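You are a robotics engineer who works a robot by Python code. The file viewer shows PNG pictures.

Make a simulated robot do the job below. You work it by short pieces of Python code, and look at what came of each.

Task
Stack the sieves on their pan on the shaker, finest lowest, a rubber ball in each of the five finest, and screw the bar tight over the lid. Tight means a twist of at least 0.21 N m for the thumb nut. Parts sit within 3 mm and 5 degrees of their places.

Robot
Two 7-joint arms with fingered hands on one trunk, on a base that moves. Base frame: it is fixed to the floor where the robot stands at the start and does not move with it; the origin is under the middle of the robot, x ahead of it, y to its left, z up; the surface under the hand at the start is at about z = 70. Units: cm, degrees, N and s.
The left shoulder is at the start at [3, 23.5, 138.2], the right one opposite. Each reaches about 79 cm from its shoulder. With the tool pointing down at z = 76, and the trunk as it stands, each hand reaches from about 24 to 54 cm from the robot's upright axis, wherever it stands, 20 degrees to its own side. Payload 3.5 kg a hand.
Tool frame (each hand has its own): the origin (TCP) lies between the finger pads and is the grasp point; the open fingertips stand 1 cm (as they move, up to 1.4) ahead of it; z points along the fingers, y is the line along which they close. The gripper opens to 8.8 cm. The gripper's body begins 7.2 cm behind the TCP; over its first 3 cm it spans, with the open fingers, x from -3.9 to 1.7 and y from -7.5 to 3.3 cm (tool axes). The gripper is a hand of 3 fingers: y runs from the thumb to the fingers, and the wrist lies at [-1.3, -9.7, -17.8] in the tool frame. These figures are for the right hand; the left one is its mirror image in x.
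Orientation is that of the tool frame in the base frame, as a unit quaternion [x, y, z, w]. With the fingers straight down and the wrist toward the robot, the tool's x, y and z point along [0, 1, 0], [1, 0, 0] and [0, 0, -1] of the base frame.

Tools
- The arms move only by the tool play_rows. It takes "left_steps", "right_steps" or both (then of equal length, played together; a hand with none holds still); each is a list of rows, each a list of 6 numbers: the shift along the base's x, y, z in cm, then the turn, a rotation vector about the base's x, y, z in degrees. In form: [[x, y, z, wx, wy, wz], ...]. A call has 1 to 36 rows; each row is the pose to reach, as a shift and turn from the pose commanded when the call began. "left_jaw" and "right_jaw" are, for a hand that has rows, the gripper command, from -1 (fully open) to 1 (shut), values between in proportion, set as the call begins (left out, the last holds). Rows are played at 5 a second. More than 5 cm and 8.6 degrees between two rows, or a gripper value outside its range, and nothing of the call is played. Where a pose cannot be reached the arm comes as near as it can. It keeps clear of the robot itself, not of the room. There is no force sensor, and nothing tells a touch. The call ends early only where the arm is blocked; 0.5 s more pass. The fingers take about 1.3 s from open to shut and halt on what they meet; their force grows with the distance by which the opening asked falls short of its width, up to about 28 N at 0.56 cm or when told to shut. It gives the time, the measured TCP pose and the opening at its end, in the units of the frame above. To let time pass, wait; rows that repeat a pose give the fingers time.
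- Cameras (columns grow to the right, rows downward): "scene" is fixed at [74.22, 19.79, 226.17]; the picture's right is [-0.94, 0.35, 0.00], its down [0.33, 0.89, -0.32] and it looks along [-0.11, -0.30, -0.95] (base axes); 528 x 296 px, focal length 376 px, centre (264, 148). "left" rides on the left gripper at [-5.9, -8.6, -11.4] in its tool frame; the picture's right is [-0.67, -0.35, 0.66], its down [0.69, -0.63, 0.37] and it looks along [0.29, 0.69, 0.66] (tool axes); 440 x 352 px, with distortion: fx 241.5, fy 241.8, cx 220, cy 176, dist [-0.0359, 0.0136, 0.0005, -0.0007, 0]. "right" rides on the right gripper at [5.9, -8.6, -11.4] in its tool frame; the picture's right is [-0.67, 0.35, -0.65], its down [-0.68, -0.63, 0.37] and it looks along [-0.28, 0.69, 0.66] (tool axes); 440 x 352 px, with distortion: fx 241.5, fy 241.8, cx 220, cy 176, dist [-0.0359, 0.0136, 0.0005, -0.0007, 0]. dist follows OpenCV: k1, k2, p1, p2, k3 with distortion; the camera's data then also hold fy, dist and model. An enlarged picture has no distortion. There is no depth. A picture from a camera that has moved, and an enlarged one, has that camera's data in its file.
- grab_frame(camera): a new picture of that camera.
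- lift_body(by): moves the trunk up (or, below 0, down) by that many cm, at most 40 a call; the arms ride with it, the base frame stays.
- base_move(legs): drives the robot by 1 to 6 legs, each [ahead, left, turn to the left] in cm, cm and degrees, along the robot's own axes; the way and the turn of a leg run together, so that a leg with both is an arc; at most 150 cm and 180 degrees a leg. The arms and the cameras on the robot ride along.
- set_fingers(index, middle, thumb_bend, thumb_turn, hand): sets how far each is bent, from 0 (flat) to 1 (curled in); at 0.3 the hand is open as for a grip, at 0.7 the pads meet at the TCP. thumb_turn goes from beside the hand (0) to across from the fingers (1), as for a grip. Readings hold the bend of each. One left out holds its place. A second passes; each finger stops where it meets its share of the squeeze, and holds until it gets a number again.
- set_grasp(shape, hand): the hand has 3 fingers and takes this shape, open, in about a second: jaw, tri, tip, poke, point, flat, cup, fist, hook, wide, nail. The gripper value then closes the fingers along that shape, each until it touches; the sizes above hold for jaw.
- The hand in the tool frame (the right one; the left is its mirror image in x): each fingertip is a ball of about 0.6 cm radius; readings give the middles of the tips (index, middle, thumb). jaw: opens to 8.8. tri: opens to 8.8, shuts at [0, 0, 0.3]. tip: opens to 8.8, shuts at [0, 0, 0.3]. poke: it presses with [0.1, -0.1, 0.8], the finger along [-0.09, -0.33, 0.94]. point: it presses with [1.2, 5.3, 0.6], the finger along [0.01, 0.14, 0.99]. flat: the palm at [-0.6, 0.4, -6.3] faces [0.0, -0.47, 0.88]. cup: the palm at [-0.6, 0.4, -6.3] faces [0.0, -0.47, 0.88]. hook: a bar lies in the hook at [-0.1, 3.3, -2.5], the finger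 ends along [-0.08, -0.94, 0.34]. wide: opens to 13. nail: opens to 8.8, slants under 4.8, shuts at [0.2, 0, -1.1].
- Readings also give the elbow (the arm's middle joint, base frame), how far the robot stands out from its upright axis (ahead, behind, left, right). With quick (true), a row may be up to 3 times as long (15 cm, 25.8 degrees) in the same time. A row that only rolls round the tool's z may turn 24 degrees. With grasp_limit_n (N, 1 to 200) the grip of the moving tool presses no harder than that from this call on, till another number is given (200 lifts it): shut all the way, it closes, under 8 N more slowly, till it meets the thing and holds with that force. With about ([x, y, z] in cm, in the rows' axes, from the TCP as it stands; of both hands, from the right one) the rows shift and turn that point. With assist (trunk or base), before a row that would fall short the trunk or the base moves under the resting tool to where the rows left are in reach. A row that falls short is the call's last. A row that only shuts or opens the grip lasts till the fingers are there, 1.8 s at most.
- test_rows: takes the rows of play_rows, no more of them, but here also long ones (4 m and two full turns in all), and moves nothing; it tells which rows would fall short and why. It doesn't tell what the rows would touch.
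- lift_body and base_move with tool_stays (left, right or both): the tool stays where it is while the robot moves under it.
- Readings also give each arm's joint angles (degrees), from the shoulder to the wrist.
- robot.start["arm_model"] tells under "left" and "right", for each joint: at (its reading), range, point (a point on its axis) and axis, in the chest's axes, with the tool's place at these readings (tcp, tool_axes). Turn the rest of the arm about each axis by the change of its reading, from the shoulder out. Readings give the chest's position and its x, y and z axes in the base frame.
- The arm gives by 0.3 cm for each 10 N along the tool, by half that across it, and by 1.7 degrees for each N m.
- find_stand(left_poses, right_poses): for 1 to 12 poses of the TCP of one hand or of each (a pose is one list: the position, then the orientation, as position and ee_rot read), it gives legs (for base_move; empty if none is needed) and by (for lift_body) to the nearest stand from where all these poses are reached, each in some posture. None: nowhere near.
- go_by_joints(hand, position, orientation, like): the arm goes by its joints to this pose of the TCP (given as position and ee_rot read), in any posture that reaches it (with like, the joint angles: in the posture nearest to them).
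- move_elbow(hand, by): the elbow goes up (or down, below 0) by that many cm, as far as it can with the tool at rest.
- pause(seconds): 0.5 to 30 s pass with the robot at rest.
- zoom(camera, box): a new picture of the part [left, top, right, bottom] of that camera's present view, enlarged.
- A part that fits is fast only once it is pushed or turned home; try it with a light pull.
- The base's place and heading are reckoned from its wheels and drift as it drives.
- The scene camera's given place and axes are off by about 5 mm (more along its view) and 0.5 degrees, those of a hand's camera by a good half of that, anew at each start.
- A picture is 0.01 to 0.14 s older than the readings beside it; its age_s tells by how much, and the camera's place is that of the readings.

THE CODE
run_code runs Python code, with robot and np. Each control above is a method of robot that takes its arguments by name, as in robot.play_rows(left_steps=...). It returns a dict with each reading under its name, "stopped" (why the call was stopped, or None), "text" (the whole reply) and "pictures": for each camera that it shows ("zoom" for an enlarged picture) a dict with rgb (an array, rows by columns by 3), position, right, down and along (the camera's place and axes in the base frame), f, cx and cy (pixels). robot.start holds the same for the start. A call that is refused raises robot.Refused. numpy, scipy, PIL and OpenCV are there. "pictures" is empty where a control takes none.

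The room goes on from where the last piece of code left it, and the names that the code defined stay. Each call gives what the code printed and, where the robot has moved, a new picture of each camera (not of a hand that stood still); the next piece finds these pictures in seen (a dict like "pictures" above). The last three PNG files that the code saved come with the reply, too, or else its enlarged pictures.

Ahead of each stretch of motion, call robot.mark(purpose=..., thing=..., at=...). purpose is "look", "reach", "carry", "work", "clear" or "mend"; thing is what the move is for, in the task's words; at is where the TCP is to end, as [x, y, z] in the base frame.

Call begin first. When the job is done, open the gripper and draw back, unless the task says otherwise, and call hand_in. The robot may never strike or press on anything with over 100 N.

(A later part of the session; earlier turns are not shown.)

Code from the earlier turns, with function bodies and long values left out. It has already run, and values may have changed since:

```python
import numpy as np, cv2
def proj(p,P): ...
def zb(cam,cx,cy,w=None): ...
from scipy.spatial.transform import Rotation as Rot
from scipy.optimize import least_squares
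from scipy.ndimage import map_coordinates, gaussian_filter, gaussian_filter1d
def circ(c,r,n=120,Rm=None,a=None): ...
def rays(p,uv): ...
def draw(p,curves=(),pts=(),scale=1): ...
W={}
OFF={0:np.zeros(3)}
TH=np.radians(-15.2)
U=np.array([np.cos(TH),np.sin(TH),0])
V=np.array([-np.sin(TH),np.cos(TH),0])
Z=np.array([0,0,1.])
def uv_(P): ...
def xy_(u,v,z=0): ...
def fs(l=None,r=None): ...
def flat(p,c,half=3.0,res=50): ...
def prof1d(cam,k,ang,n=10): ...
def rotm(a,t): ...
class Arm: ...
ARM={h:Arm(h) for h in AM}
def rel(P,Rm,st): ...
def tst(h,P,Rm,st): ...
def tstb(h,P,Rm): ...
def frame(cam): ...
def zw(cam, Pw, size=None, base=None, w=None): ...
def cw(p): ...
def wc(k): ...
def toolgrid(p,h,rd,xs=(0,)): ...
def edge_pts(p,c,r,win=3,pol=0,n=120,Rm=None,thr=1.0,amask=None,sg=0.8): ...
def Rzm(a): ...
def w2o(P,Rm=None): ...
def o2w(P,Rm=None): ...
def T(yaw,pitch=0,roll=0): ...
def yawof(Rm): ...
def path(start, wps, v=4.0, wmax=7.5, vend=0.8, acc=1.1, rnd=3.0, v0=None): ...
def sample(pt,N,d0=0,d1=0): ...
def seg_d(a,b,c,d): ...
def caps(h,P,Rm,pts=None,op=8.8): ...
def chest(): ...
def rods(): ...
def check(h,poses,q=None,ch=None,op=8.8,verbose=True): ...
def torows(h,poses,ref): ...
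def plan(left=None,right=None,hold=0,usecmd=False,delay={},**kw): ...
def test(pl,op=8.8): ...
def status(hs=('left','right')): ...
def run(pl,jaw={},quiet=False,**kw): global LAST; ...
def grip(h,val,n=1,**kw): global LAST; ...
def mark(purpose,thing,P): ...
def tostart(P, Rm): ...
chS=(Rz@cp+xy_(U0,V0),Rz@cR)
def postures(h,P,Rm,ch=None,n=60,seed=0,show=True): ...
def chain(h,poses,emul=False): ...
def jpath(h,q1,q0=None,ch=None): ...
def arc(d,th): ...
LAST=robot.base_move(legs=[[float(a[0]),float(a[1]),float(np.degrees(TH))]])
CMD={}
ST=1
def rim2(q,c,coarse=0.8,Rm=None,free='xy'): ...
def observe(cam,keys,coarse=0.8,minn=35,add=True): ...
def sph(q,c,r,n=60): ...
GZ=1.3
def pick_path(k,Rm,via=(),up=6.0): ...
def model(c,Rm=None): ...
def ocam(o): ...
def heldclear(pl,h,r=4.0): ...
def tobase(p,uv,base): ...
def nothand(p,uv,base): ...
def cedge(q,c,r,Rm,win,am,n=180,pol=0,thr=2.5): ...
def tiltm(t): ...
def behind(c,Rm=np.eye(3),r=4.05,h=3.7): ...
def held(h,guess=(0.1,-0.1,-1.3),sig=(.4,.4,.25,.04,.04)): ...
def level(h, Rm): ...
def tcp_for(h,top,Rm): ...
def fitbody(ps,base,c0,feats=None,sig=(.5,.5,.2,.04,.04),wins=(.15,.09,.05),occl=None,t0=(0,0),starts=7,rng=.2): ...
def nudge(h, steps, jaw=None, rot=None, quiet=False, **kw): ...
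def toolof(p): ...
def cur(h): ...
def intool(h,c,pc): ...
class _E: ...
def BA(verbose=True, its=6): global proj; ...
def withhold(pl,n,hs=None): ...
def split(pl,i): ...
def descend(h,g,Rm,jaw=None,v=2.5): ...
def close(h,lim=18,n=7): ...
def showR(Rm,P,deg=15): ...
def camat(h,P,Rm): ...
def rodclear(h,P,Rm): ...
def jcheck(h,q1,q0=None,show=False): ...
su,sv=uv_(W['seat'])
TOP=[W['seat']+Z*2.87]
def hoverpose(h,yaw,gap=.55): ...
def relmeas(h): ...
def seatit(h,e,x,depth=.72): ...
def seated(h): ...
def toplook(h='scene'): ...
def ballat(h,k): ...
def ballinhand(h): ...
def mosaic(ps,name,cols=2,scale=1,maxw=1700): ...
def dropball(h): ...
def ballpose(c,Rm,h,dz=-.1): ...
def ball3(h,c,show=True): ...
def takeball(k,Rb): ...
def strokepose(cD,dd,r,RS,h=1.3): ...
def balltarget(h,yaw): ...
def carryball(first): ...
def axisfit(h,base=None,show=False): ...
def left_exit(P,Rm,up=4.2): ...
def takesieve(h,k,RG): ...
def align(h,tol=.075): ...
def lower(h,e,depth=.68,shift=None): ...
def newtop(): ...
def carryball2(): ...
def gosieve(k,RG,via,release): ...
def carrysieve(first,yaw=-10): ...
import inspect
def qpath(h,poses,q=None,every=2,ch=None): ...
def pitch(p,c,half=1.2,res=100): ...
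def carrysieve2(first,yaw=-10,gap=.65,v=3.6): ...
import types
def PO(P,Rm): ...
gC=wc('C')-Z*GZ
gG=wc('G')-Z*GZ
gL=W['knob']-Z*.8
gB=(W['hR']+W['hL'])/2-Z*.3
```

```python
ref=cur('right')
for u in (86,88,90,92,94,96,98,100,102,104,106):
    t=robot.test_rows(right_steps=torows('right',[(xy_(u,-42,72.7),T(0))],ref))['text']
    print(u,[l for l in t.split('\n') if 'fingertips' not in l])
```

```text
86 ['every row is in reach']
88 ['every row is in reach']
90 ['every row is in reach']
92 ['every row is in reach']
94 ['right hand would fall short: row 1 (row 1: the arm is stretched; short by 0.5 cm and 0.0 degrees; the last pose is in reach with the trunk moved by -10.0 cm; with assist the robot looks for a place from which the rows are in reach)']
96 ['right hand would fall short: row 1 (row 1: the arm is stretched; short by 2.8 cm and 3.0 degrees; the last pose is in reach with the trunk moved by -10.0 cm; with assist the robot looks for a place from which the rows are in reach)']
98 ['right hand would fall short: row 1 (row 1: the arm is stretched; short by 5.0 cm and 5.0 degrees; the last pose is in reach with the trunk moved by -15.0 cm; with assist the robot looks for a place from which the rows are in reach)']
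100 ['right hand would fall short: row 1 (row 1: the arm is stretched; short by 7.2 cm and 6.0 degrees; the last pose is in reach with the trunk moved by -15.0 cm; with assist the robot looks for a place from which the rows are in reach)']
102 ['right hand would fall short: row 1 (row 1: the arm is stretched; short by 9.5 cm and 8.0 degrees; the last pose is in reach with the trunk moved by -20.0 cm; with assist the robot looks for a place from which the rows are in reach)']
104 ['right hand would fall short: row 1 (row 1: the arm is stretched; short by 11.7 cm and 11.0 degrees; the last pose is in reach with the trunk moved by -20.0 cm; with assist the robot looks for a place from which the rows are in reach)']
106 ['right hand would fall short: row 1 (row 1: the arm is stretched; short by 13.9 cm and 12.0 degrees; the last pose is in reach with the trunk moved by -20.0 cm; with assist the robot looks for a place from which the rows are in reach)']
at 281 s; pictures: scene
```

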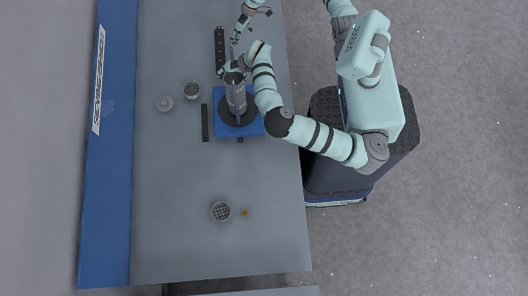

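```python
from PIL import Image
p=zb('scene',345,150,190);q=cw(p)
edge=np.array([xy_(45.4,v,70.45) for v in np.arange(-60,30,1.)])
im=draw(q,[edge],np.zeros((0,2)),scale=2)
s0=robot.start['pictures']['scene']['rgb']
mosaic([im,cv2.resize(s0,None,fx=2,fy=2,interpolation=cv2.INTER_CUBIC)],'m1.png',cols=1)
```

```text
at 281 s; pictures: m1.png
```

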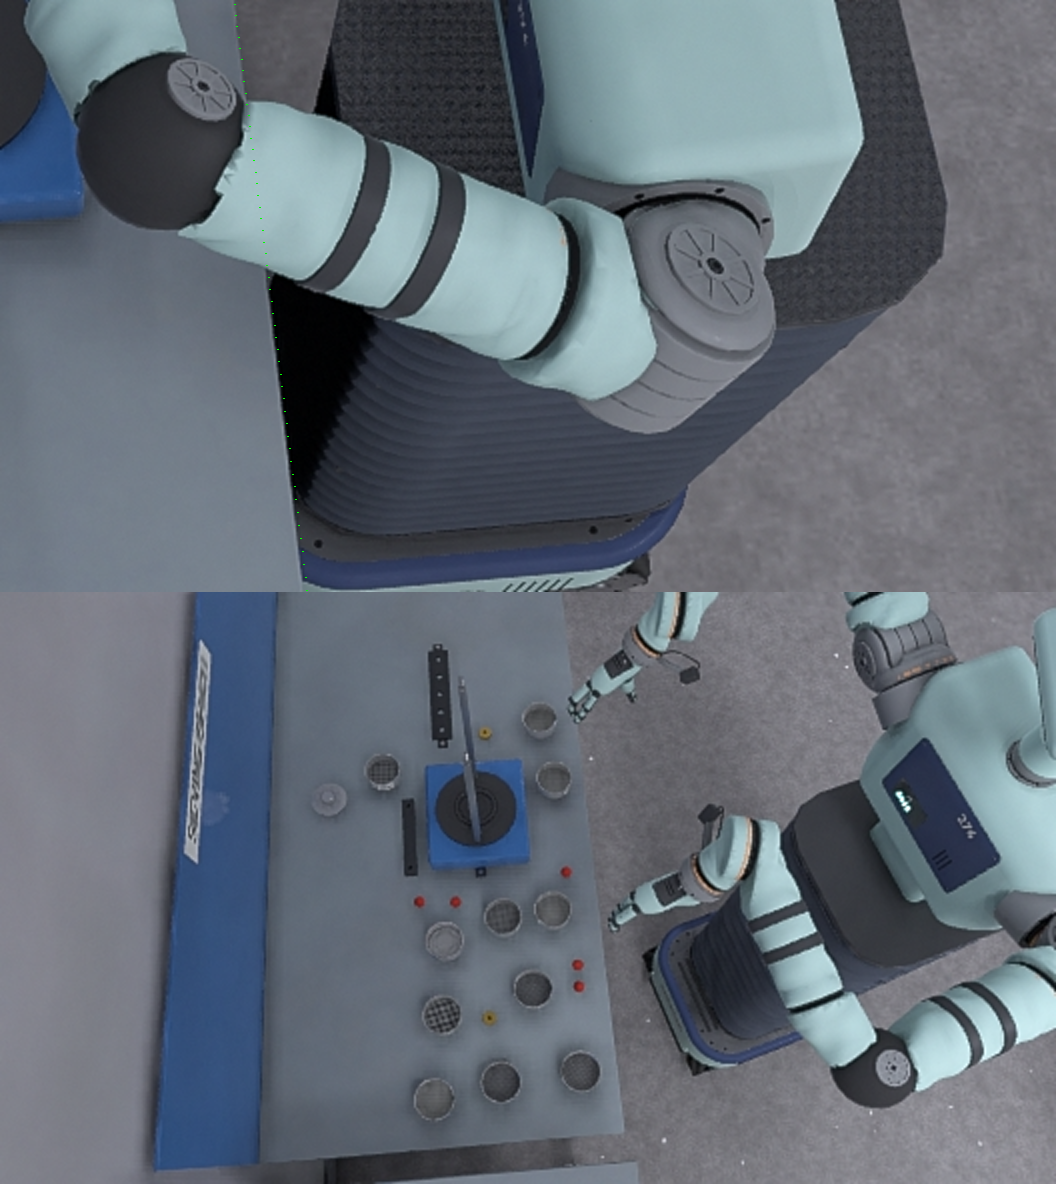

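```python
p=zb('scene',365,125,150);q=cw(p)
s0=robot.start['pictures']['scene']
crop=cv2.resize(s0['rgb'][70:220,370:520],None,fx=6,fy=6,interpolation=cv2.INTER_CUBIC)
Image.fromarray(crop).save('m2.png')
Image.fromarray(cv2.resize(p['rgb'],None,fx=2,fy=2,interpolation=cv2.INTER_CUBIC)).save('m1.png')
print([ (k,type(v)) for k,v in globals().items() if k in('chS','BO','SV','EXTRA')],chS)
```

```text
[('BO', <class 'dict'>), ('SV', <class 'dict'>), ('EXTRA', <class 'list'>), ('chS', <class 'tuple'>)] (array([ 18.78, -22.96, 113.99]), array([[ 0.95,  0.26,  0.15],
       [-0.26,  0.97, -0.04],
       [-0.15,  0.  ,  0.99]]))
at 281 s; pictures: m2.png, m1.png
```

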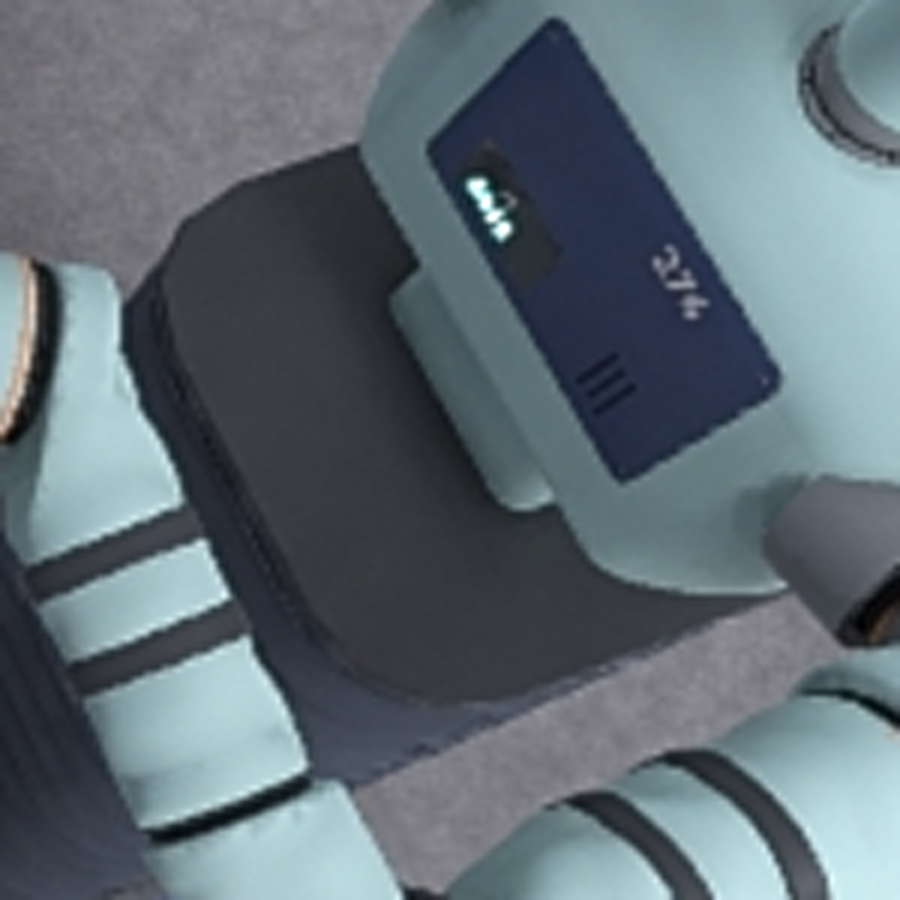

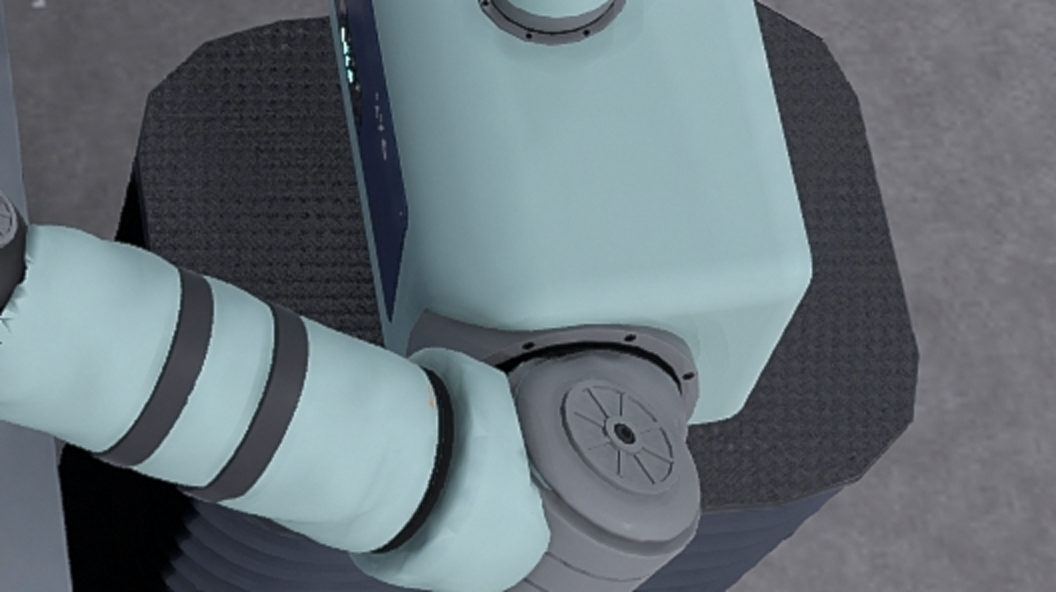

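```python
uvN=np.array([(148,250),(137,160),(148,93),(203,43),(280,20),(330,17),(760,3),(825,40),(858,103),(890,240),(918,360),(912,422),(860,480),(775,505),(702,512)])/2
uvS=np.array([(180,360),(300,600),(165,290),(180,225),(240,185),(358,148),(345,665),(420,700),(500,695),(640,645),(770,598)])/6+[370,70]
s0=dict(robot.start['pictures']['scene']);s0['cam']='scene';qs0=cw(s0)
dN=rays(q,uvN);dS=rays(qs0,uvS)
def bodyf(st):
    x_,y_,h_=st['robot x, y, heading'];return np.array([x_,y_,0]),Rzm(h_) if abs(Rzm(90)[0,0])<1e-6 else Rzm(np.radians(h_))
print(Rzm(90),OFF)
bS=bodyf(robot.start);bN=bodyf(LAST);bN=o2w(*bN)
def sd(pt,a,b,rc):
    d=np.abs(pt)-[a-rc,b-rc];return np.linalg.norm(np.maximum(d,0),axis=1)+np.minimum(d.max(1),0)-rc
def res(d,o,bf,x0,z0,th,a,b,rc):
    Rp=bf[1]@Rot.from_euler('y',th,degrees=True).as_matrix();c=bf[0]+bf[1]@[x0,0,z0]
    t=((c-o)@Rp[:,2])/(d@Rp[:,2]);P=(o+d*t[:,None]-c)@Rp;return sd(P[:,:2],a,b,rc)
for th0 in (0,9):
    f=lambda x:np.r_[res(dN,q['position'],bN,x[0],x[1],x[2],*x[5:]),res(dS,qs0['position'],bS,x[3],x[4],0,*x[5:]),(x[2]-th0)*.02]
    s=least_squares(f,[-3,85,th0,-3,105,21,16,6]);print(s.x,np.abs(s.fun).max())
```

```text
[[-0.45 -0.89  0.  ]
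 [ 0.89 -0.45  0.  ]
 [ 0.    0.    1.  ]] {0: array([0., 0., 0.]), 1: array([ 0.09, -0.13,  0.  ])}
[ -1.84  89.4    0.42  -5.77 110.71  20.86  15.7    8.18] 0.3176493642678686
[ -1.84  89.4    0.48  -5.77 110.71  20.85  15.71   8.18] 0.31726602274284765
at 281 s; pictures: none, as the robot has not moved
```

```python
import re,time
ref=cur('right');t0=time.time()
def need(wr,el):
    Rm=T(0,min(60,61.4+el-25));P=wr-Rm@[-1.3,-9.7,-17.8]
    t=robot.test_rows(right_steps=torows('right',[(P,Rm)],ref))['text']
    if 'every row is in reach' in t or 'another posture' in t: return 0
    m=re.search(r'trunk moved by (-?[\d.]+)',t);return -float(m.group(1)) if m else 99
res_={}
c0=xy_(30,-40.5,112)
for el in (-5,-25,-45,-62):
    d=U*np.cos(np.radians(el))+Z*np.sin(np.radians(el));row={}
    for r in np.arange(55,86,1.): row[r]=need(c0+d*r,el)
    res_[el]=row;print(el,[int(v) for v in row.values()],round(time.time()-t0))
```

```text
-5 [0, 0, 0, 0, 10, 15, 15, 20, 10, 10, 15, 15, 20, 15, 15, 15, 15, 99, 99, 99, 15, 15, 15, 15, 15, 15, 15, 15, 99, 99, 15] 10
-25 [0, 0, 0, 0, 10, 10, 10, 10, 15, 15, 15, 15, 20, 20, 20, 20, 20, 20, 20, 20, 20, 15, 15, 15, 15, 15, 15, 15, 15, 15, 15] 18
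-45 [0, 0, 0, 5, 10, 10, 10, 10, 10, 10, 15, 15, 15, 15, 15, 15, 20, 20, 20, 20, 20, 20, 20, 20, 20, 20, 20, 15, 15, 15, 15] 27
-62 [0, 0, 0, 5, 10, 10, 10, 10, 10, 10, 10, 15, 15, 15, 15, 15, 15, 15, 20, 20, 20, 20, 20, 20, 20, 20, 20, 20, 20, 20, 99] 35
at 281 s; pictures: scene
```

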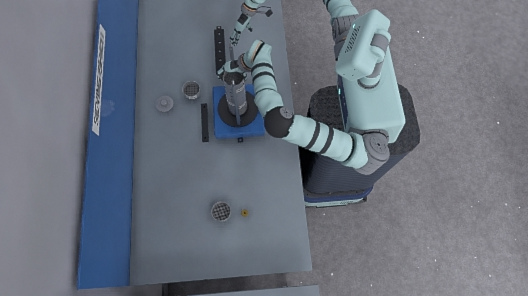

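```python
P,Rm=cur('left')
w=[(P+Z*4.0,Rm),(xy_(60,sv+1,P[2]+4.0),T(-14)),(xy_(60.5,-19,P[2]+2),T(-24)),(xy_(67,-6,101),T(-24))]
pl=withhold(plan(left=w,rnd=2.5,v=4.2),3);ok=test(pl);qpath('left',pl[0]['left'],every=0);assert ok
mark('clear','1 mm sieve',w[-1][0]);run(pl,jaw={'left':-1})
toplook()
```

```text
left ik err 0.03 {'rod': (2.7, 'fing', 'L'), 'low': (32.6, 'palm'), 'stack': (4.2, 'palm')} q [107.  71. -88. 132.  86. -70.  89.] elbow [ 51.  26. 125.]
rows 16 arms apart 22.8 ('cam', 'cam')
['every row is in reach']
max step [4. 8. 1. 9. 4. 3. 7.] margin [39. 38. 55. 11. 58. 77. 45.]
left uvz [ 66.85  -6.02 101.12] yaw -24.2 w 8.71 err [-0.15  0.02  0.12] rot err [ 0.36  0.08 -0.21] elbow [ 51.  26. 125.] q [108.  72. -88. 132.  87. -70.  89.]
top [ 0.08 -0.06  0.  ] 103.06544243435505 tilt [-0.48 -0.01] 238 240
at 286 s; pictures: scene, left, 1632_zoom.png
```

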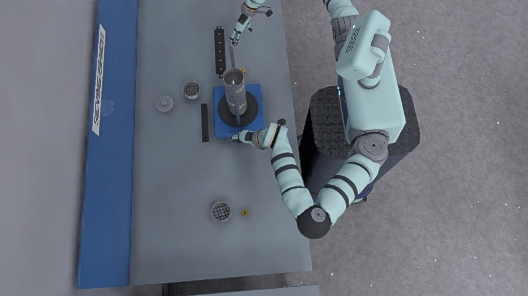

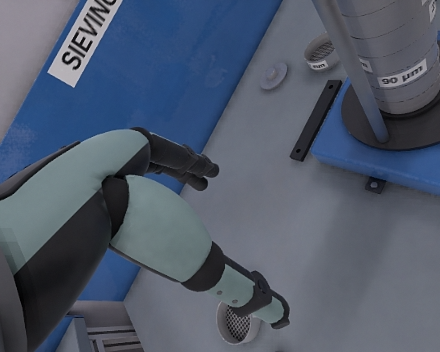

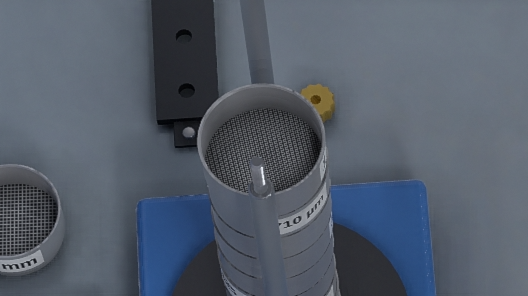

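```python
bl=frame('left');br=frame('right')
SAVE={}
SAVE['lidL']=zw('left',W['knob']-Z*1.5,10,bl);SAVE['CL']=zw('left',wc('C')-Z*1.5,10,bl);SAVE['barL']=zw('left',gB,18,bl);SAVE['hLL']=zw('left',W['hL'],5,bl)
SAVE['n1R']=zw('right',xy_(67.5,-53.5,71.5),6,br);SAVE['lidR']=zw('right',W['knob']-Z*1.5,10,br);SAVE['CR']=zw('right',wc('C')-Z*1.5,10,br);SAVE['hRR']=zw('right',W['hR'],6,br)
for k,p in list(SAVE.items()):
    if p is None: print(k,'none');del SAVE[k]
    else: SAVE[k]=dict(p=p,q=cw(p))
mosaic([v['p']['rgb'] for v in SAVE.values()]+[br['rgb']],'m1.png',cols=4)
```

```text
at 286 s; pictures: m1.png
```

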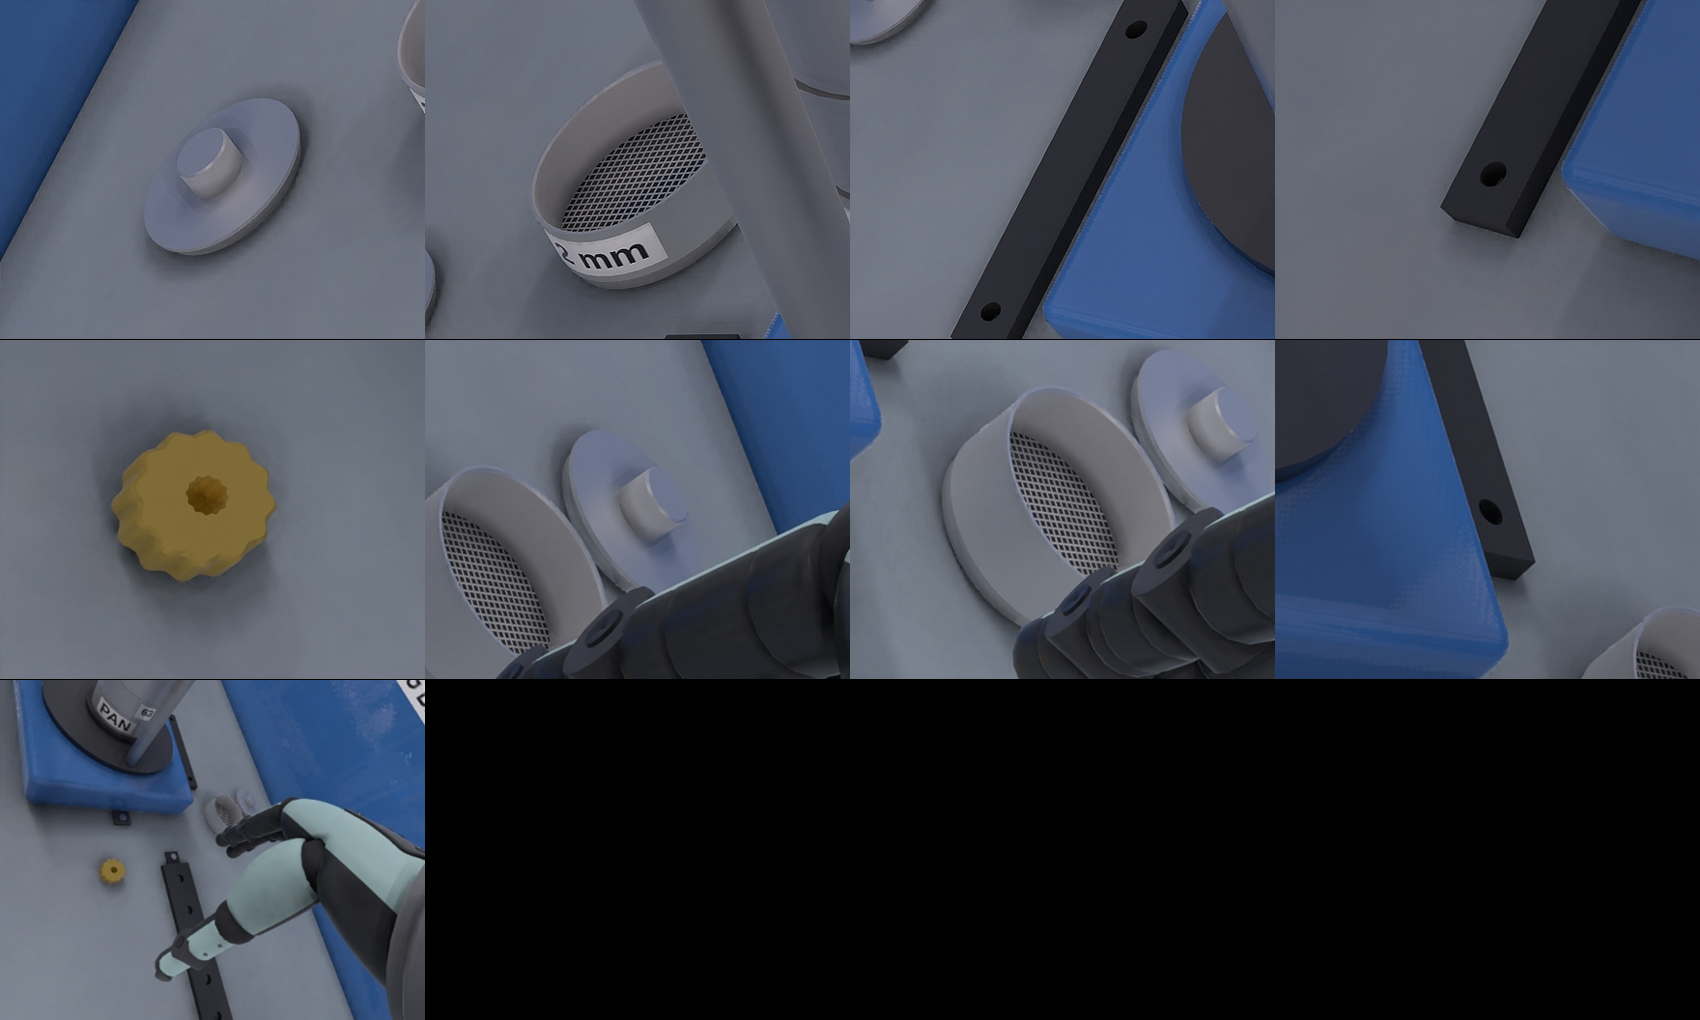

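```python
SAVE['lidS']=dict(p=zw('scene',W['knob']-Z*1.5));SAVE['lidS']['q']=cw(SAVE['lidS']['p'])
c=W['knob'].copy();c[2]=70.45
def lidc(c,rk=1.3,zk=2.55,zd=.9,rd=3.96): return [circ(c+Z*zk,rk,90),circ(c+Z*zd,rk,90),circ(c+Z*zd,rd,200),circ(c,3.66,200)]
ims=[draw(SAVE[k]['q'],lidc(c),np.zeros((0,2)),scale=2)[:592,:880] if k=='lidS' else draw(SAVE[k]['q'],lidc(c),np.zeros((0,2)),scale=2) for k in ('lidL','lidR','lidS')]
mosaic(ims,'m1.png',cols=2)
```

```text
at 286 s; pictures: m1.png
```

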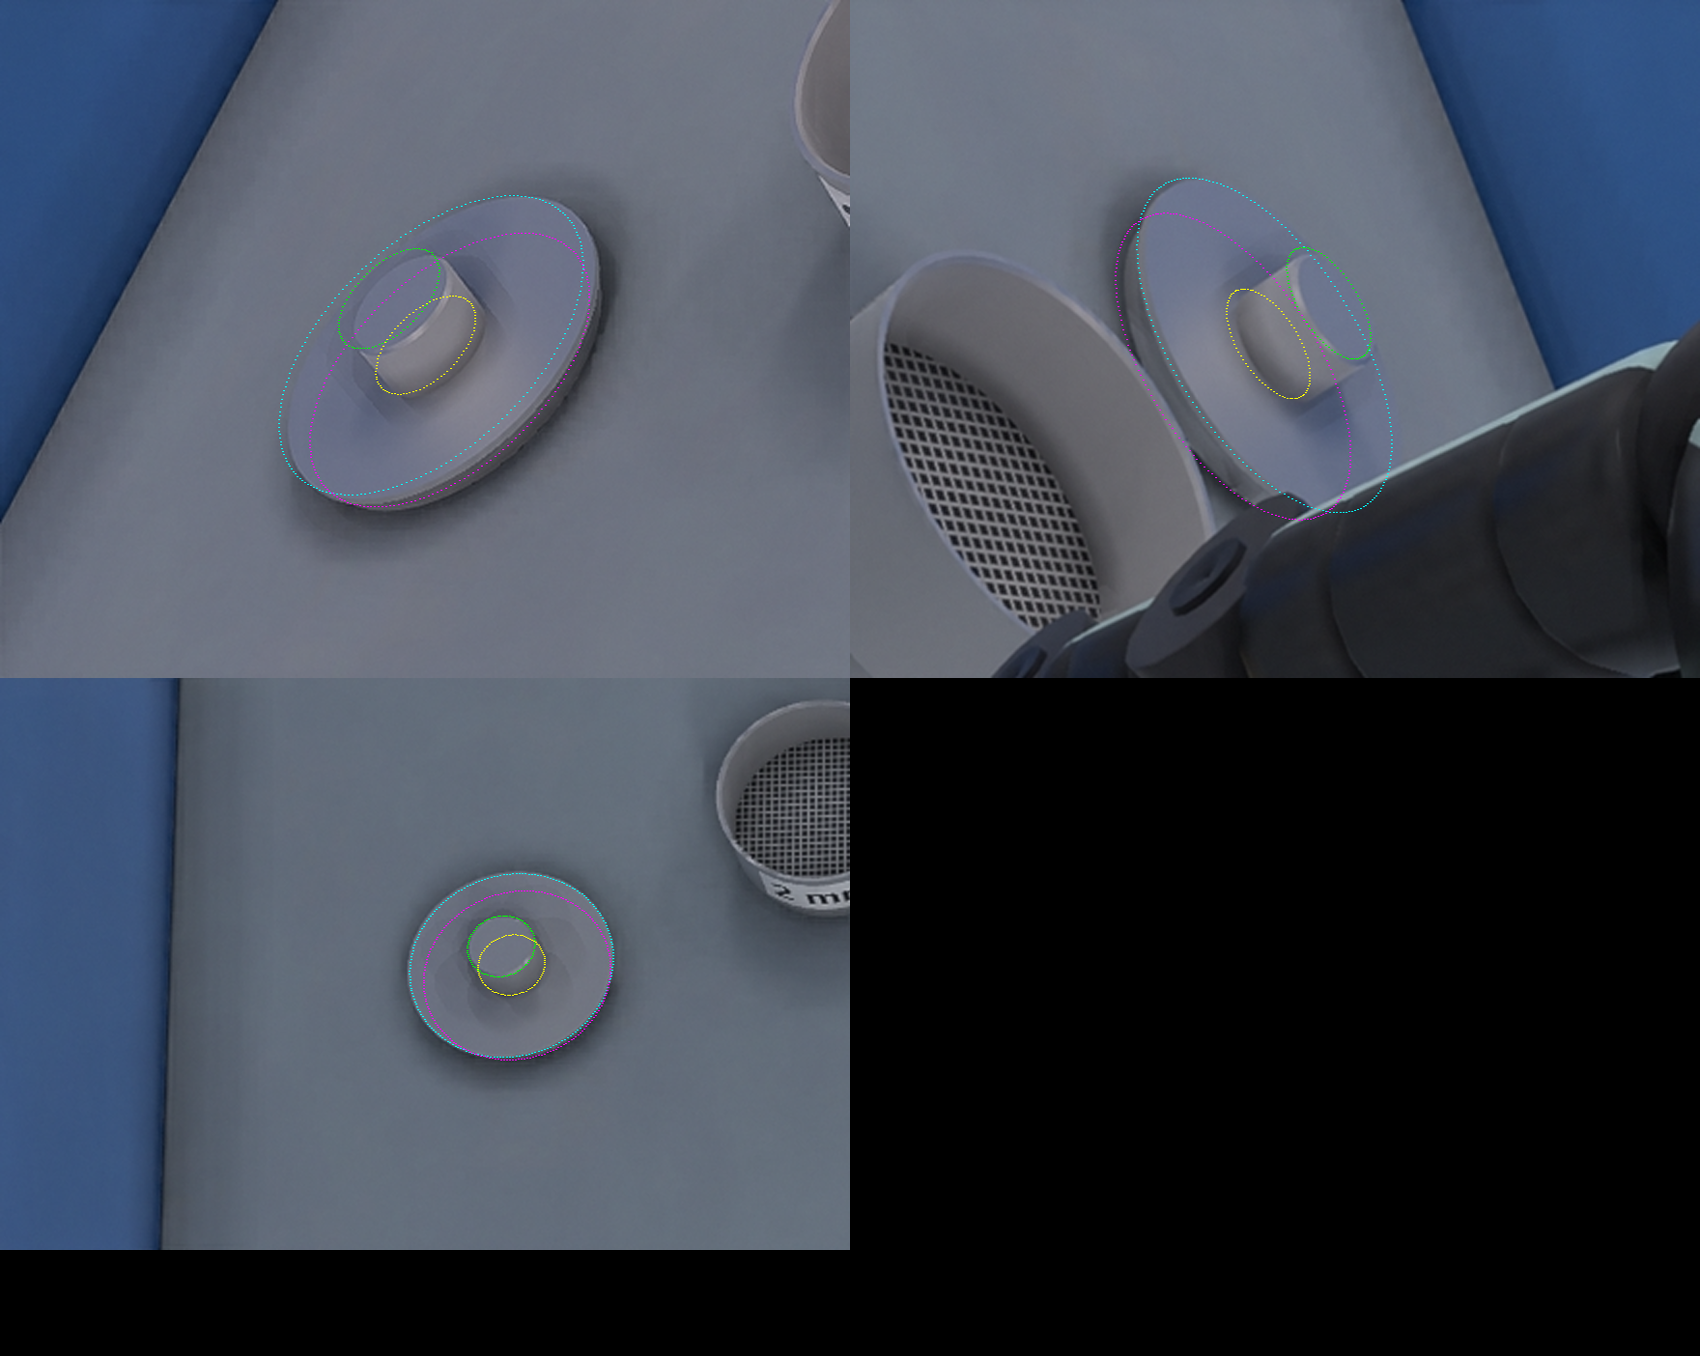

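```python
def chs(u0,v0,th,x=5.9,z=104.3,bow=17):
    Rz=Rzm(TH+np.radians(th));return xy_(u0,v0,z)+Rz@[x,0,0],Rz@Rot.from_euler('y',bow,degrees=True).as_matrix()
def ride(h,u0,v0,th,dz):
    b0=o2w(np.r_[LAST['robot x, y, heading'][:2],0]);h0=np.radians(LAST['robot x, y, heading'][2])+OFF[ST][2]
    Rz=Rzm(TH+np.radians(th)-h0);P,Rm=cur(h);return Rz@(P-b0)+xy_(u0,v0,dz),Rz@Rm
S2=(20.3,-34,15);ch2=chs(*S2)
def sim(h,start,w,q,ch,op=8.8,every=0,**kw):
    pt=path(start,w,**kw);ps=sample(pt,int(np.ceil(pt['t'][-1])));Q=qpath(h,ps,q,every,ch);check(h,ps,q,ch,op);return ps[-1],Q[-1]
sR=ride('right',*S2,-10);sL=ride('left',*S2,-10);print(uv_(sR[0]),uv_(sL[0]),yawof(sR[1]),yawof(sL[1]))
qR=qpath('right',[sR,sR],None,0,ch2)[-1];qL=qpath('left',[sL,sL],None,0,ch2)[-1];print(qR,qL)
print('C');s,q=sim('right',sR,[(gC+Z*5,T(40)),(gC,T(40))],qR,ch2)
hovC=TOP[-1]+Z*(3.6+.6-1.35)
print('C carry');s,q=sim('right',s,[(gC+Z*7,T(40)),(xy_(78,-52,92),T(35)),(xy_(62,-48,104),T(25)),(xy_(60,-35,hovC[2]+1),T(10)),(hovC-U*3+Z,T(8)),(hovC,T(8))],q,ch2,every=3)
print('to lid');RL=T(72,0,-45)
s,q=sim('right',s,[(hovC+Z*3,T(8)),(xy_(60,-34,hovC[2]+3),T(10)),(xy_(62,-48,106),T(25)),(xy_(85,-50,88),T(55,0,-25)),(gL+Z*5,RL),(gL,RL)],q,ch2,every=3)
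print('G');s,q=sim('left',sL,[(gG+Z*5,T(5)),(gG,T(5))],qL,ch2)
hovG=hovC+Z*2.9
s,q=sim('left',s,[(gG+Z*7,T(5)),(xy_(66,-8,100),T(-10)),(xy_(60,-20,hovG[2]),T(-15)),(xy_(60,-30,hovG[2]+1),T(-10)),(hovG-U*3+Z,T(-8)),(hovG,T(-8))],q,ch2,every=3)
print('bar');RBar=T(0,0,-35);print(RBar@[1.3,-9.7,-17.8]@np.c_[U,V,Z])
```

```text
[ 73.73 -64.09] [ 60.38 -11.86] 55.184867851618804 -8.977738737125993
max step [0. 0. 0. 0. 0. 0. 0.] margin [ 60.  70. 129.  36.  49.  98. 156.]
max step [0. 0. 0. 0. 0. 0. 0.] margin [55. 72. 61.  4. 77. 88. 74.]
[ -6.27  76.76  17.94 108.44 115.23 -66.01 -16.3 ] [115.11  74.91 -85.88 140.1   87.47 -76.13  97.52]
C
max step [11.  5. 10.  6.  5.  3.  7.] margin [ 64.  68. 116.  36.  51.  93. 151.]
right ik err 0.02 {'rod': (8.0, 'cam', 'R'), 'low': (4.4, 'palm'), 'stack': (10.1, 'cam')} q [ 54.  53. -31.  80.  80. -66.  17.] elbow [ 61. -68.  90.]
C carry
0 [ 91. -45.  74.] 40 [ 55.  54. -30.  81.  81. -68.  19.] 0.0
3 [ 88. -46.  83.] 39 [ 55.  66. -27.  96.  90. -77.  31.] 0.0
6 [ 80. -51.  90.] 36 [ 44.  87. -15. 116. 102. -77.  42.] 0.01
9 [ 71. -50.  97.] 31 [ 22. 102.  17. 131. 113. -79.  60.] 0.01
12 [ 62. -47. 104.] 25 [ 23. 109.  37. 140. 132. -94.  86.] 0.0
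15 [ 60. -37. 107.] 12 [  9. 144.  54. 131. 136. -80. 105.] 0.02
18 [ 68. -32. 107.] 8 [ -40.  144.   97.  115.  124. -105.  118.] 3.47
max step [36. 14. 36.  8.  7. 24. 17.] margin [21.  3. 47.  4. 28. 55. 49.]
right ik err 5.0 {'rod': (1.9, 'fing', 'R'), 'low': (6.0, 'palm'), 'stack': (8.4, 'palm')} q [ -41.  144.   94.  111.  120. -101.  113.] elbow [ 52. -67. 126.]
to lid
0 [ 70. -32. 107.] 8 [ -55.  144.  112.  113.  120. -111.  116.] 4.42
3 [ 62. -34. 109.] 10 [ -27.  144.   93.  122.  135. -106.  121.] 0.57
6 [ 61. -43. 107.] 20 [ -33.  121.   97.  134.  135. -102.  101.] 0.0
9 [ 67. -48. 102.] 32 [-43. 110.  89. 134. 117. -84.  67.] 0.0
12 [ 77. -49.  95.] 44 [-54. 117.  78. 123.  94. -61.  42.] 0.0
15 [ 86. -49.  88.] 55 [-63. 130.  70. 105.  80. -39.  22.] 0.01
18 [ 95. -45.  82.] 64 [-63. 143.  73.  86.  72. -25.   9.] 22.09
21 [103. -40.  77.] 71 [-63. 144.  54.  88.  -4. -10.  73.] 13.32
24 [104. -39.  72.] 72 [-63. 144.  50.  90. -21. -11.  91.] 16.9
max step [39. 10. 41.  8. 39. 24. 35.] margin [ 3.  3. 30.  8. 26. 47. 51.]
right ik err 22.09 {'rod': (2.0, 'fing', 'R'), 'low': (-0.1, 'cam'), 'stack': (9.3, 'palm')} q [-63. 144.  50.  90. -21. -11.  91.] elbow [ 60. -68. 113.]
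G
max step [3. 3. 1. 9. 3. 4. 7.] margin [57. 69. 57.  6. 77. 89. 77.]
left ik err 0.02 {'rod': (11.3, 'fing', 'L'), 'low': (4.4, 'palm'), 'stack': (16.8, 'palm')} q [ 88.  61. -90.  71.  85. -37.  42.] elbow [ 44.  16. 102.]
0 [80. 12. 74.] 5 [ 89.  62. -90.  73.  86. -39.  43.] 0.0
3 [78.  9. 83.] 3 [ 98.  71. -89.  88.  89. -49.  50.] 0.0
6 [73.  2. 90.] -3 [108.  78. -88. 108.  93. -60.  61.] 0.0
9 [68. -6. 98.] -8 [120.  79. -85. 120. 103. -71.  70.] 0.0
12 [ 63. -14. 105.] -13 [134.  73. -82. 124. 116. -80.  81.] 0.0
15 [ 60. -24. 109.] -13 [146.  58. -81. 119. 125. -85.  95.] 0.0
18 [ 65. -32. 110.] -9 [149.  40. -84. 100. 124. -87.  98.] 0.0
21 [ 70. -32. 109.] -8 [144.  34. -85.  89. 121. -86.  92.] 0.03
max step [5. 7. 1. 8. 4. 4. 6.] margin [19. 57. 57. 20. 38. 77. 71.]
left ik err 0.03 {'rod': (2.7, 'fing', 'L'), 'low': (6.0, 'palm'), 'stack': (11.4, 'palm')} q [144.  34. -85.  89. 121. -86.  92.] elbow [ 49.  -4. 125.]
bar
[-9.7  11.27 13.84]
at 286 s; pictures: none, as the robot has not moved
```

```python
S2=(19.8,-34,20);ch2=chs(*S2)
sR=ride('right',*S2,-10);sL=ride('left',*S2,-10);print(uv_(sR[0]),uv_(sL[0]),yawof(sR[1]),yawof(sL[1]))
qR=qpath('right',[sR,sR],None,0,ch2)[-1];qL=qpath('left',[sL,sL],None,0,ch2)[-1];print(qR,qL)
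RC=T(30);S_=postures('right',gC+Z*5,RC,ch2)
for q0 in ([75,55,-65,80,80,-50,20],[90,55,-90,80,80,-40,30]):
    q0=qpath('right',[(gC+Z*5,RC)]*2,q0,0,ch2)[-1];print('=====',np.round(q0))
    s,q=sim('right',(gC+Z*5,RC),[(gC,RC)],q0,ch2)
    print('C carry rear');s,q=sim('right',s,[(gC+Z*8,RC),(xy_(84,-48,100),T(30)),(xy_(82,-44,110),T(20)),(xy_(79,-33,109.5),T(10)),(hovC+U*2+Z*1.5,T(5)),(hovC,T(5))],q,ch2,every=3)
    print('to lid');RL=T(60,0,-28)
    s,q=sim('right',s,[(hovC+Z*4.5,T(5)),(xy_(79,-33,111),T(10)),(xy_(84,-44,110),T(25)),(xy_(92,-47,95),T(45,0,-15)),(gL+Z*5,RL),(gL,RL)],q,ch2,every=3)
```

```text
[ 75.65 -59.32] [57.8  -8.45] 60.18486785161879 -3.977738737125999
max step [0. 0. 0. 0. 0. 0. 0.] margin [ 60.  70. 129.  36.  49.  98. 156.]
max step [0. 0. 0. 0. 0. 0. 0.] margin [55. 72. 61.  4. 77. 88. 74.]
[ -6.27  76.76  17.94 108.44 115.23 -66.01 -16.3 ] [115.11  74.91 -85.88 140.1   87.47 -76.13  97.52]
41 [  50.   18.   26.   90.   55. -112.   17.] [ 59. -52.  81.]
22 [  65.   -1.   54.   91.   31. -116.   -7.] [ 59. -41.  84.]
54 [ 44.  46.  -4.  90.  72. -91.  32.] [ 60. -65.  86.]
7 [  45.   51.   -8.   90. -157.   86.  164.] [ 60. -66.  88.]
3 [  46.   55.  -14.   90. -152.   82.  169.] [ 61. -67.  89.]
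54 [ 46.  55. -14.  90.  75. -81.  36.] [ 61. -67.  90.]
54 [ 49.  63. -25.  90.  78. -73.  38.] [ 61. -69.  93.]
54 [ 52.  66. -30.  90.  79. -69.  39.] [ 62. -70.  95.]
53 [ 58.  72. -43.  91.  81. -61.  41.] [ 62. -70.  98.]
7 [  67.   77.  -58.   91. -125.   52. -165.] [ 63. -70. 101.]
53 [ 71.  78. -64.  91.  83. -50.  43.] [ 63. -70. 102.]
52 [ 84.  80. -82.  92.  84. -41.  44.] [ 64. -69. 106.]
17 [  88.   80.  -89.   92. -116.   38. -155.] [ 64. -69. 107.]
8 [ 121.   71. -139.   91.   85.  -13.   50.] [ 65. -63. 115.]
3 [ 124.   69. -144.   91.   85.  -10.   51.] [ 66. -62. 115.]
3 [ 124.   69. -144.   91.   85.  -10.   52.] [ 66. -62. 115.]
3 [ 124.   69. -144.   91. -100.   10. -134.] [ 66. -62. 115.]
max step [0. 0. 0. 0. 0. 0. 0.] margin [101.  70.  86.  53.  81. 113. 130.]
===== [ 69.  77. -61.  91.  83. -51.  42.]
max step [1. 1. 0. 1. 2. 2. 0.] margin [102.  71.  85.  53.  83. 114. 130.]
right ik err 0.02 {'rod': (7.1, 'cam', 'R'), 'low': (4.4, 'palm'), 'stack': (8.5, 'cam')} q [ 65.  73. -62.  87.  77. -46.  42.] elbow [ 63. -69.  99.]
C carry rear
0 [ 91. -45.  74.] 30 [ 66.  75. -62.  89.  79. -47.  42.] 0.0
3 [ 90. -45.  84.] 30 [ 74.  84. -59.  98.  91. -58.  44.] 0.0
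6 [ 86. -47.  95.] 30 [ 82.  96. -54. 106. 107. -71.  46.] 0.0
9 [ 83. -45. 106.] 24 [ 98.  94. -51. 105. 118. -96.  65.] 0.0
12 [ 80. -36. 110.] 13 [ 115.   78.  -59.  105.  121. -115.   98.] 0.0
15 [ 73. -32. 107.] 6 [ 124.   73.  -68.  117.  127. -122.  126.] 0.0
max step [ 7.  6.  4.  6.  6. 11. 12.] margin [44. 49. 77. 21. 36. 42. 39.]
right ik err 0.03 {'rod': (3.1, 'palm', 'R'), 'low': (6.0, 'palm'), 'stack': (8.2, 'cam')} q [ 126.   74.  -70.  123.  128. -122.  133.] elbow [ 64. -63. 119.]
to lid
0 [ 70. -32. 107.] 5 [ 128.   73.  -70.  121.  131. -123.  132.] 0.0
3 [ 77. -33. 111.] 9 [ 122.   72.  -63.  105.  125. -122.  112.] 0.0
6 [ 83. -42. 110.] 22 [ 104.   84.  -49.   99.  121. -109.   74.] 0.0
9 [ 88. -46. 102.] 36 [ 86.  86. -43.  97. 109. -90.  43.] 0.0
12 [ 94. -46.  92.] 47 [ 75.  78. -43.  90.  94. -74.  19.] 0.0
15 [100. -42.  83.] 55 [ 73.  62. -46.  72.  81. -61.   0.] 0.0
18 [104. -39.  75.] 60 [ 73.  48. -48.  50.  77. -47. -21.] 0.0
max step [ 6.  6.  5.  9.  5.  7. 14.] margin [40. 61. 77. 23. 31. 39. 40.]
right ik err 0.03 {'rod': (3.6, 'palm', 'R'), 'low': (3.2, 'palm'), 'stack': (10.0, 'palm')} q [ 72.  45. -48.  46.  76. -42. -25.] elbow [ 67. -56.  94.]
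max step [0. 0. 0. 0. 0. 0. 0.] margin [ 82.  67.  59.  52.  80. 125. 127.]
===== [ 88.  80. -88.  92.  84. -39.  45.]
max step [2. 1. 0. 1. 2. 2. 1.] margin [ 83.  68.  58.  53.  82. 127. 125.]
right ik err 0.03 {'rod': (7.1, 'cam', 'R'), 'low': (4.4, 'palm'), 'stack': (8.5, 'cam')} q [ 83.  76. -89.  88.  77. -33.  47.] elbow [ 65. -68. 104.]
C carry rear
0 [ 91. -45.  74.] 30 [ 85.  77. -89.  89.  79. -35.  46.] 0.0
3 [ 90. -45.  84.] 30 [ 94.  87. -87.  98.  92. -47.  44.] 0.0
6 [ 86. -47.  95.] 30 [106.  98. -83. 107. 107. -63.  44.] 0.0
9 [ 83. -45. 106.] 24 [120.  96. -77. 106. 119. -87.  61.] 0.0
12 [ 80. -36. 110.] 13 [ 130.   81.  -80.  105.  120. -103.   92.] 0.0
15 [ 73. -32. 107.] 6 [ 138.   75.  -86.  117.  124. -109.  119.] 0.0
max step [ 5.  6.  2.  6.  5.  9. 11.] margin [31. 47. 58. 21. 39. 55. 46.]
right ik err 0.02 {'rod': (3.1, 'palm', 'R'), 'low': (6.0, 'palm'), 'stack': (8.2, 'cam')} q [ 139.   75.  -87.  123.  125. -109.  126.] elbow [ 61. -63. 122.]
to lid
0 [ 70. -32. 107.] 5 [ 141.   75.  -87.  121.  127. -111.  125.] 0.0
3 [ 77. -33. 111.] 9 [ 135.   75.  -82.  106.  124. -109.  105.] 0.0
6 [ 83. -42. 110.] 22 [123.  88. -74. 100. 121. -97.  68.] 0.0
9 [ 88. -46. 102.] 36 [108.  91. -73.  98. 111. -77.  39.] 0.0
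12 [ 94. -46.  92.] 47 [ 96.  85. -75.  90.  99. -59.  17.] 0.0
15 [100. -42.  83.] 55 [ 89.  69. -76.  73.  89. -45.   2.] 0.01
18 [104. -39.  75.] 60 [ 83.  53. -75.  51.  90. -34. -19.] 0.01
max step [ 5.  6.  3.  9.  5.  7. 13.] margin [28. 56. 60. 23. 34. 52. 47.]
right ik err 0.03 {'rod': (3.6, 'palm', 'R'), 'low': (3.2, 'palm'), 'stack': (10.0, 'palm')} q [ 81.  50. -75.  46.  91. -31. -23.] elbow [ 68. -57.  97.]
at 286 s; pictures: none, as the robot has not moved
```

```python
def drive(u0,v0,th,**kw):
    global LAST,ST,CMD
    b0=o2w(np.r_[LAST['robot x, y, heading'][:2],0]);h0=np.radians(LAST['robot x, y, heading'][2])+OFF[ST][2]
    d=Rzm(h0).T@(xy_(u0,v0,0)-b0);dth=TH+np.radians(th)-h0;a=arc(d[:2],dth);print('leg',a,np.degrees(dth))
    LAST=robot.base_move(legs=[[float(a[0]),float(a[1]),float(np.degrees(dth))]],**kw)
    OFF[ST+1]=OFF[ST].copy();ST+=1;CMD.clear();print(LAST['stopped'],LAST['robot x, y, heading'],uv_(o2w(np.r_[LAST['robot x, y, heading'][:2],0])))
print(uv_(o2w(np.r_[LAST['robot x, y, heading'][:2],0])))
mark('reach','2 mm sieve',gC);drive(*S2)
status()
p=zb('scene',345,105,170)
```

```text
[ 22.36 -16.86]
leg [ -5.5  -16.54] 20.229277862907715
None [10.34, -37.99, 4.9] [ 20.06 -34.11]
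left uvz [ 58.01  -8.7  101.32] yaw -4.3 w 8.71 err  rot err  elbow [ 32.  16. 125.] q [108.  72. -88. 132.  88. -70.  89.]
right uvz [ 75.57 -59.68  88.1 ] yaw 60.0 w 8.77 err  rot err  elbow [ 46. -82. 106.] q [  3.  76.   5. 103. 114. -70. -13.]
at 288 s; pictures: scene, right, left, 1653_zoom.png
```

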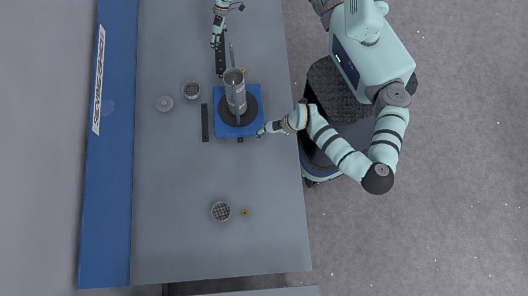

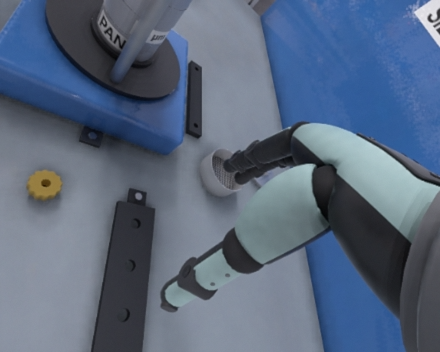

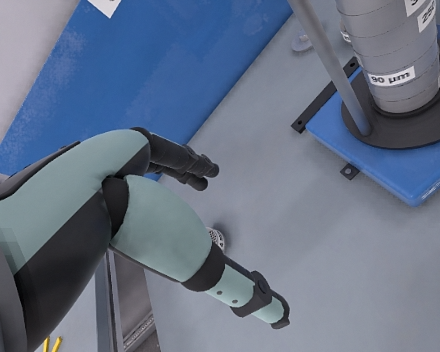

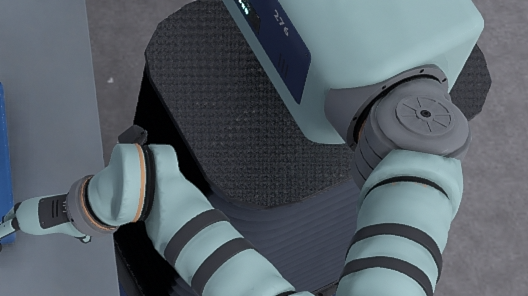

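```python
def blob(p,uv,rad,dark=True,frac=.5):
    g=gaussian_filter(p['rgb'].astype(float).mean(2),1);Y,X=np.mgrid[:g.shape[0],:g.shape[1]];m=np.hypot(X+.5-uv[0],Y+.5-uv[1])<rad
    lo=np.percentile(g[m],2);hi=np.median(g[m]);b=(g<lo+(hi-lo)*frac)&m
    n,lab,st,ce=cv2.connectedComponentsWithStats(b.astype(np.uint8));i=1+np.argmax(st[1:,4])
    cn=cv2.findContours((lab==i).astype(np.uint8),cv2.RETR_EXTERNAL,cv2.CHAIN_APPROX_NONE)[0][0];el=cv2.fitEllipse(cv2.convexHull(cn)) if len(cv2.convexHull(cn))>=5 else (ce[i],(0,0),0)
    return np.array(el[0])+.5,el
ims=[];reg=[]
for cam in ('left','right','scene'):
    base=frame(cam)
    for k in ('hL','hR'):
        p=zw(cam,W[k],4 if cam!='scene' else None,base)
        if p is None: continue
        q=cw(p);uv0=proj(q,W[k])[0];sc=q['f']/((W[k]-q['position'])@q['along'])
        uv,el=blob(p,uv0,sc*.9);Pz=q['position']+rays(q,uv[None])[0]*((W[k][2]-q['position'][2])/rays(q,uv[None])[0][2])
        print(cam,k,Pz-W[k],np.array(el[1])/sc);ims.append(draw(q,[circ(W[k],.45,60)],uv[None])[:296,:440])
mosaic(ims,'m1.png',cols=3)
p=zb('scene',345,85,150);q=cw(p);bN=o2w(*bodyf(LAST)) if False else (o2w(np.r_[LAST['robot x, y, heading'][:2],0]),Rzm(np.radians(LAST['robot x, y, heading'][2])))
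def plate(x0,z0,bf):
    a=np.linspace(0,2*np.pi,200);pt=np.c_[np.sign(np.cos(a))*12.68+8.18*np.cos(a)+x0,np.sign(np.sin(a))*7.52+8.18*np.sin(a),z0+0*a];return pt@bf[1].T+bf[0]
pp=plate(-1.84,89.4,bN);print('plate u max',(pp@U).max())
Image.fromarray(draw(q,[pp],np.zeros((0,2)),scale=2)).save('m2.png')
```

```text
left hL [-0.2  -0.09  0.  ] [0.68 0.98]
left hR [-0.23 -0.14  0.  ] [0.65 1.16]
right hL [ 0.09 -0.18  0.  ] [0.49 1.  ]
right hR [ 0.04 -0.22  0.  ] [0.59 0.98]
scene hL [-0.03 -0.01  0.  ] [0.8  0.94]
scene hR [-0.03 -0.04  0.  ] [0.75 0.94]
plate u max 41.0085075666213
at 288 s; pictures: m1.png, m2.png
```

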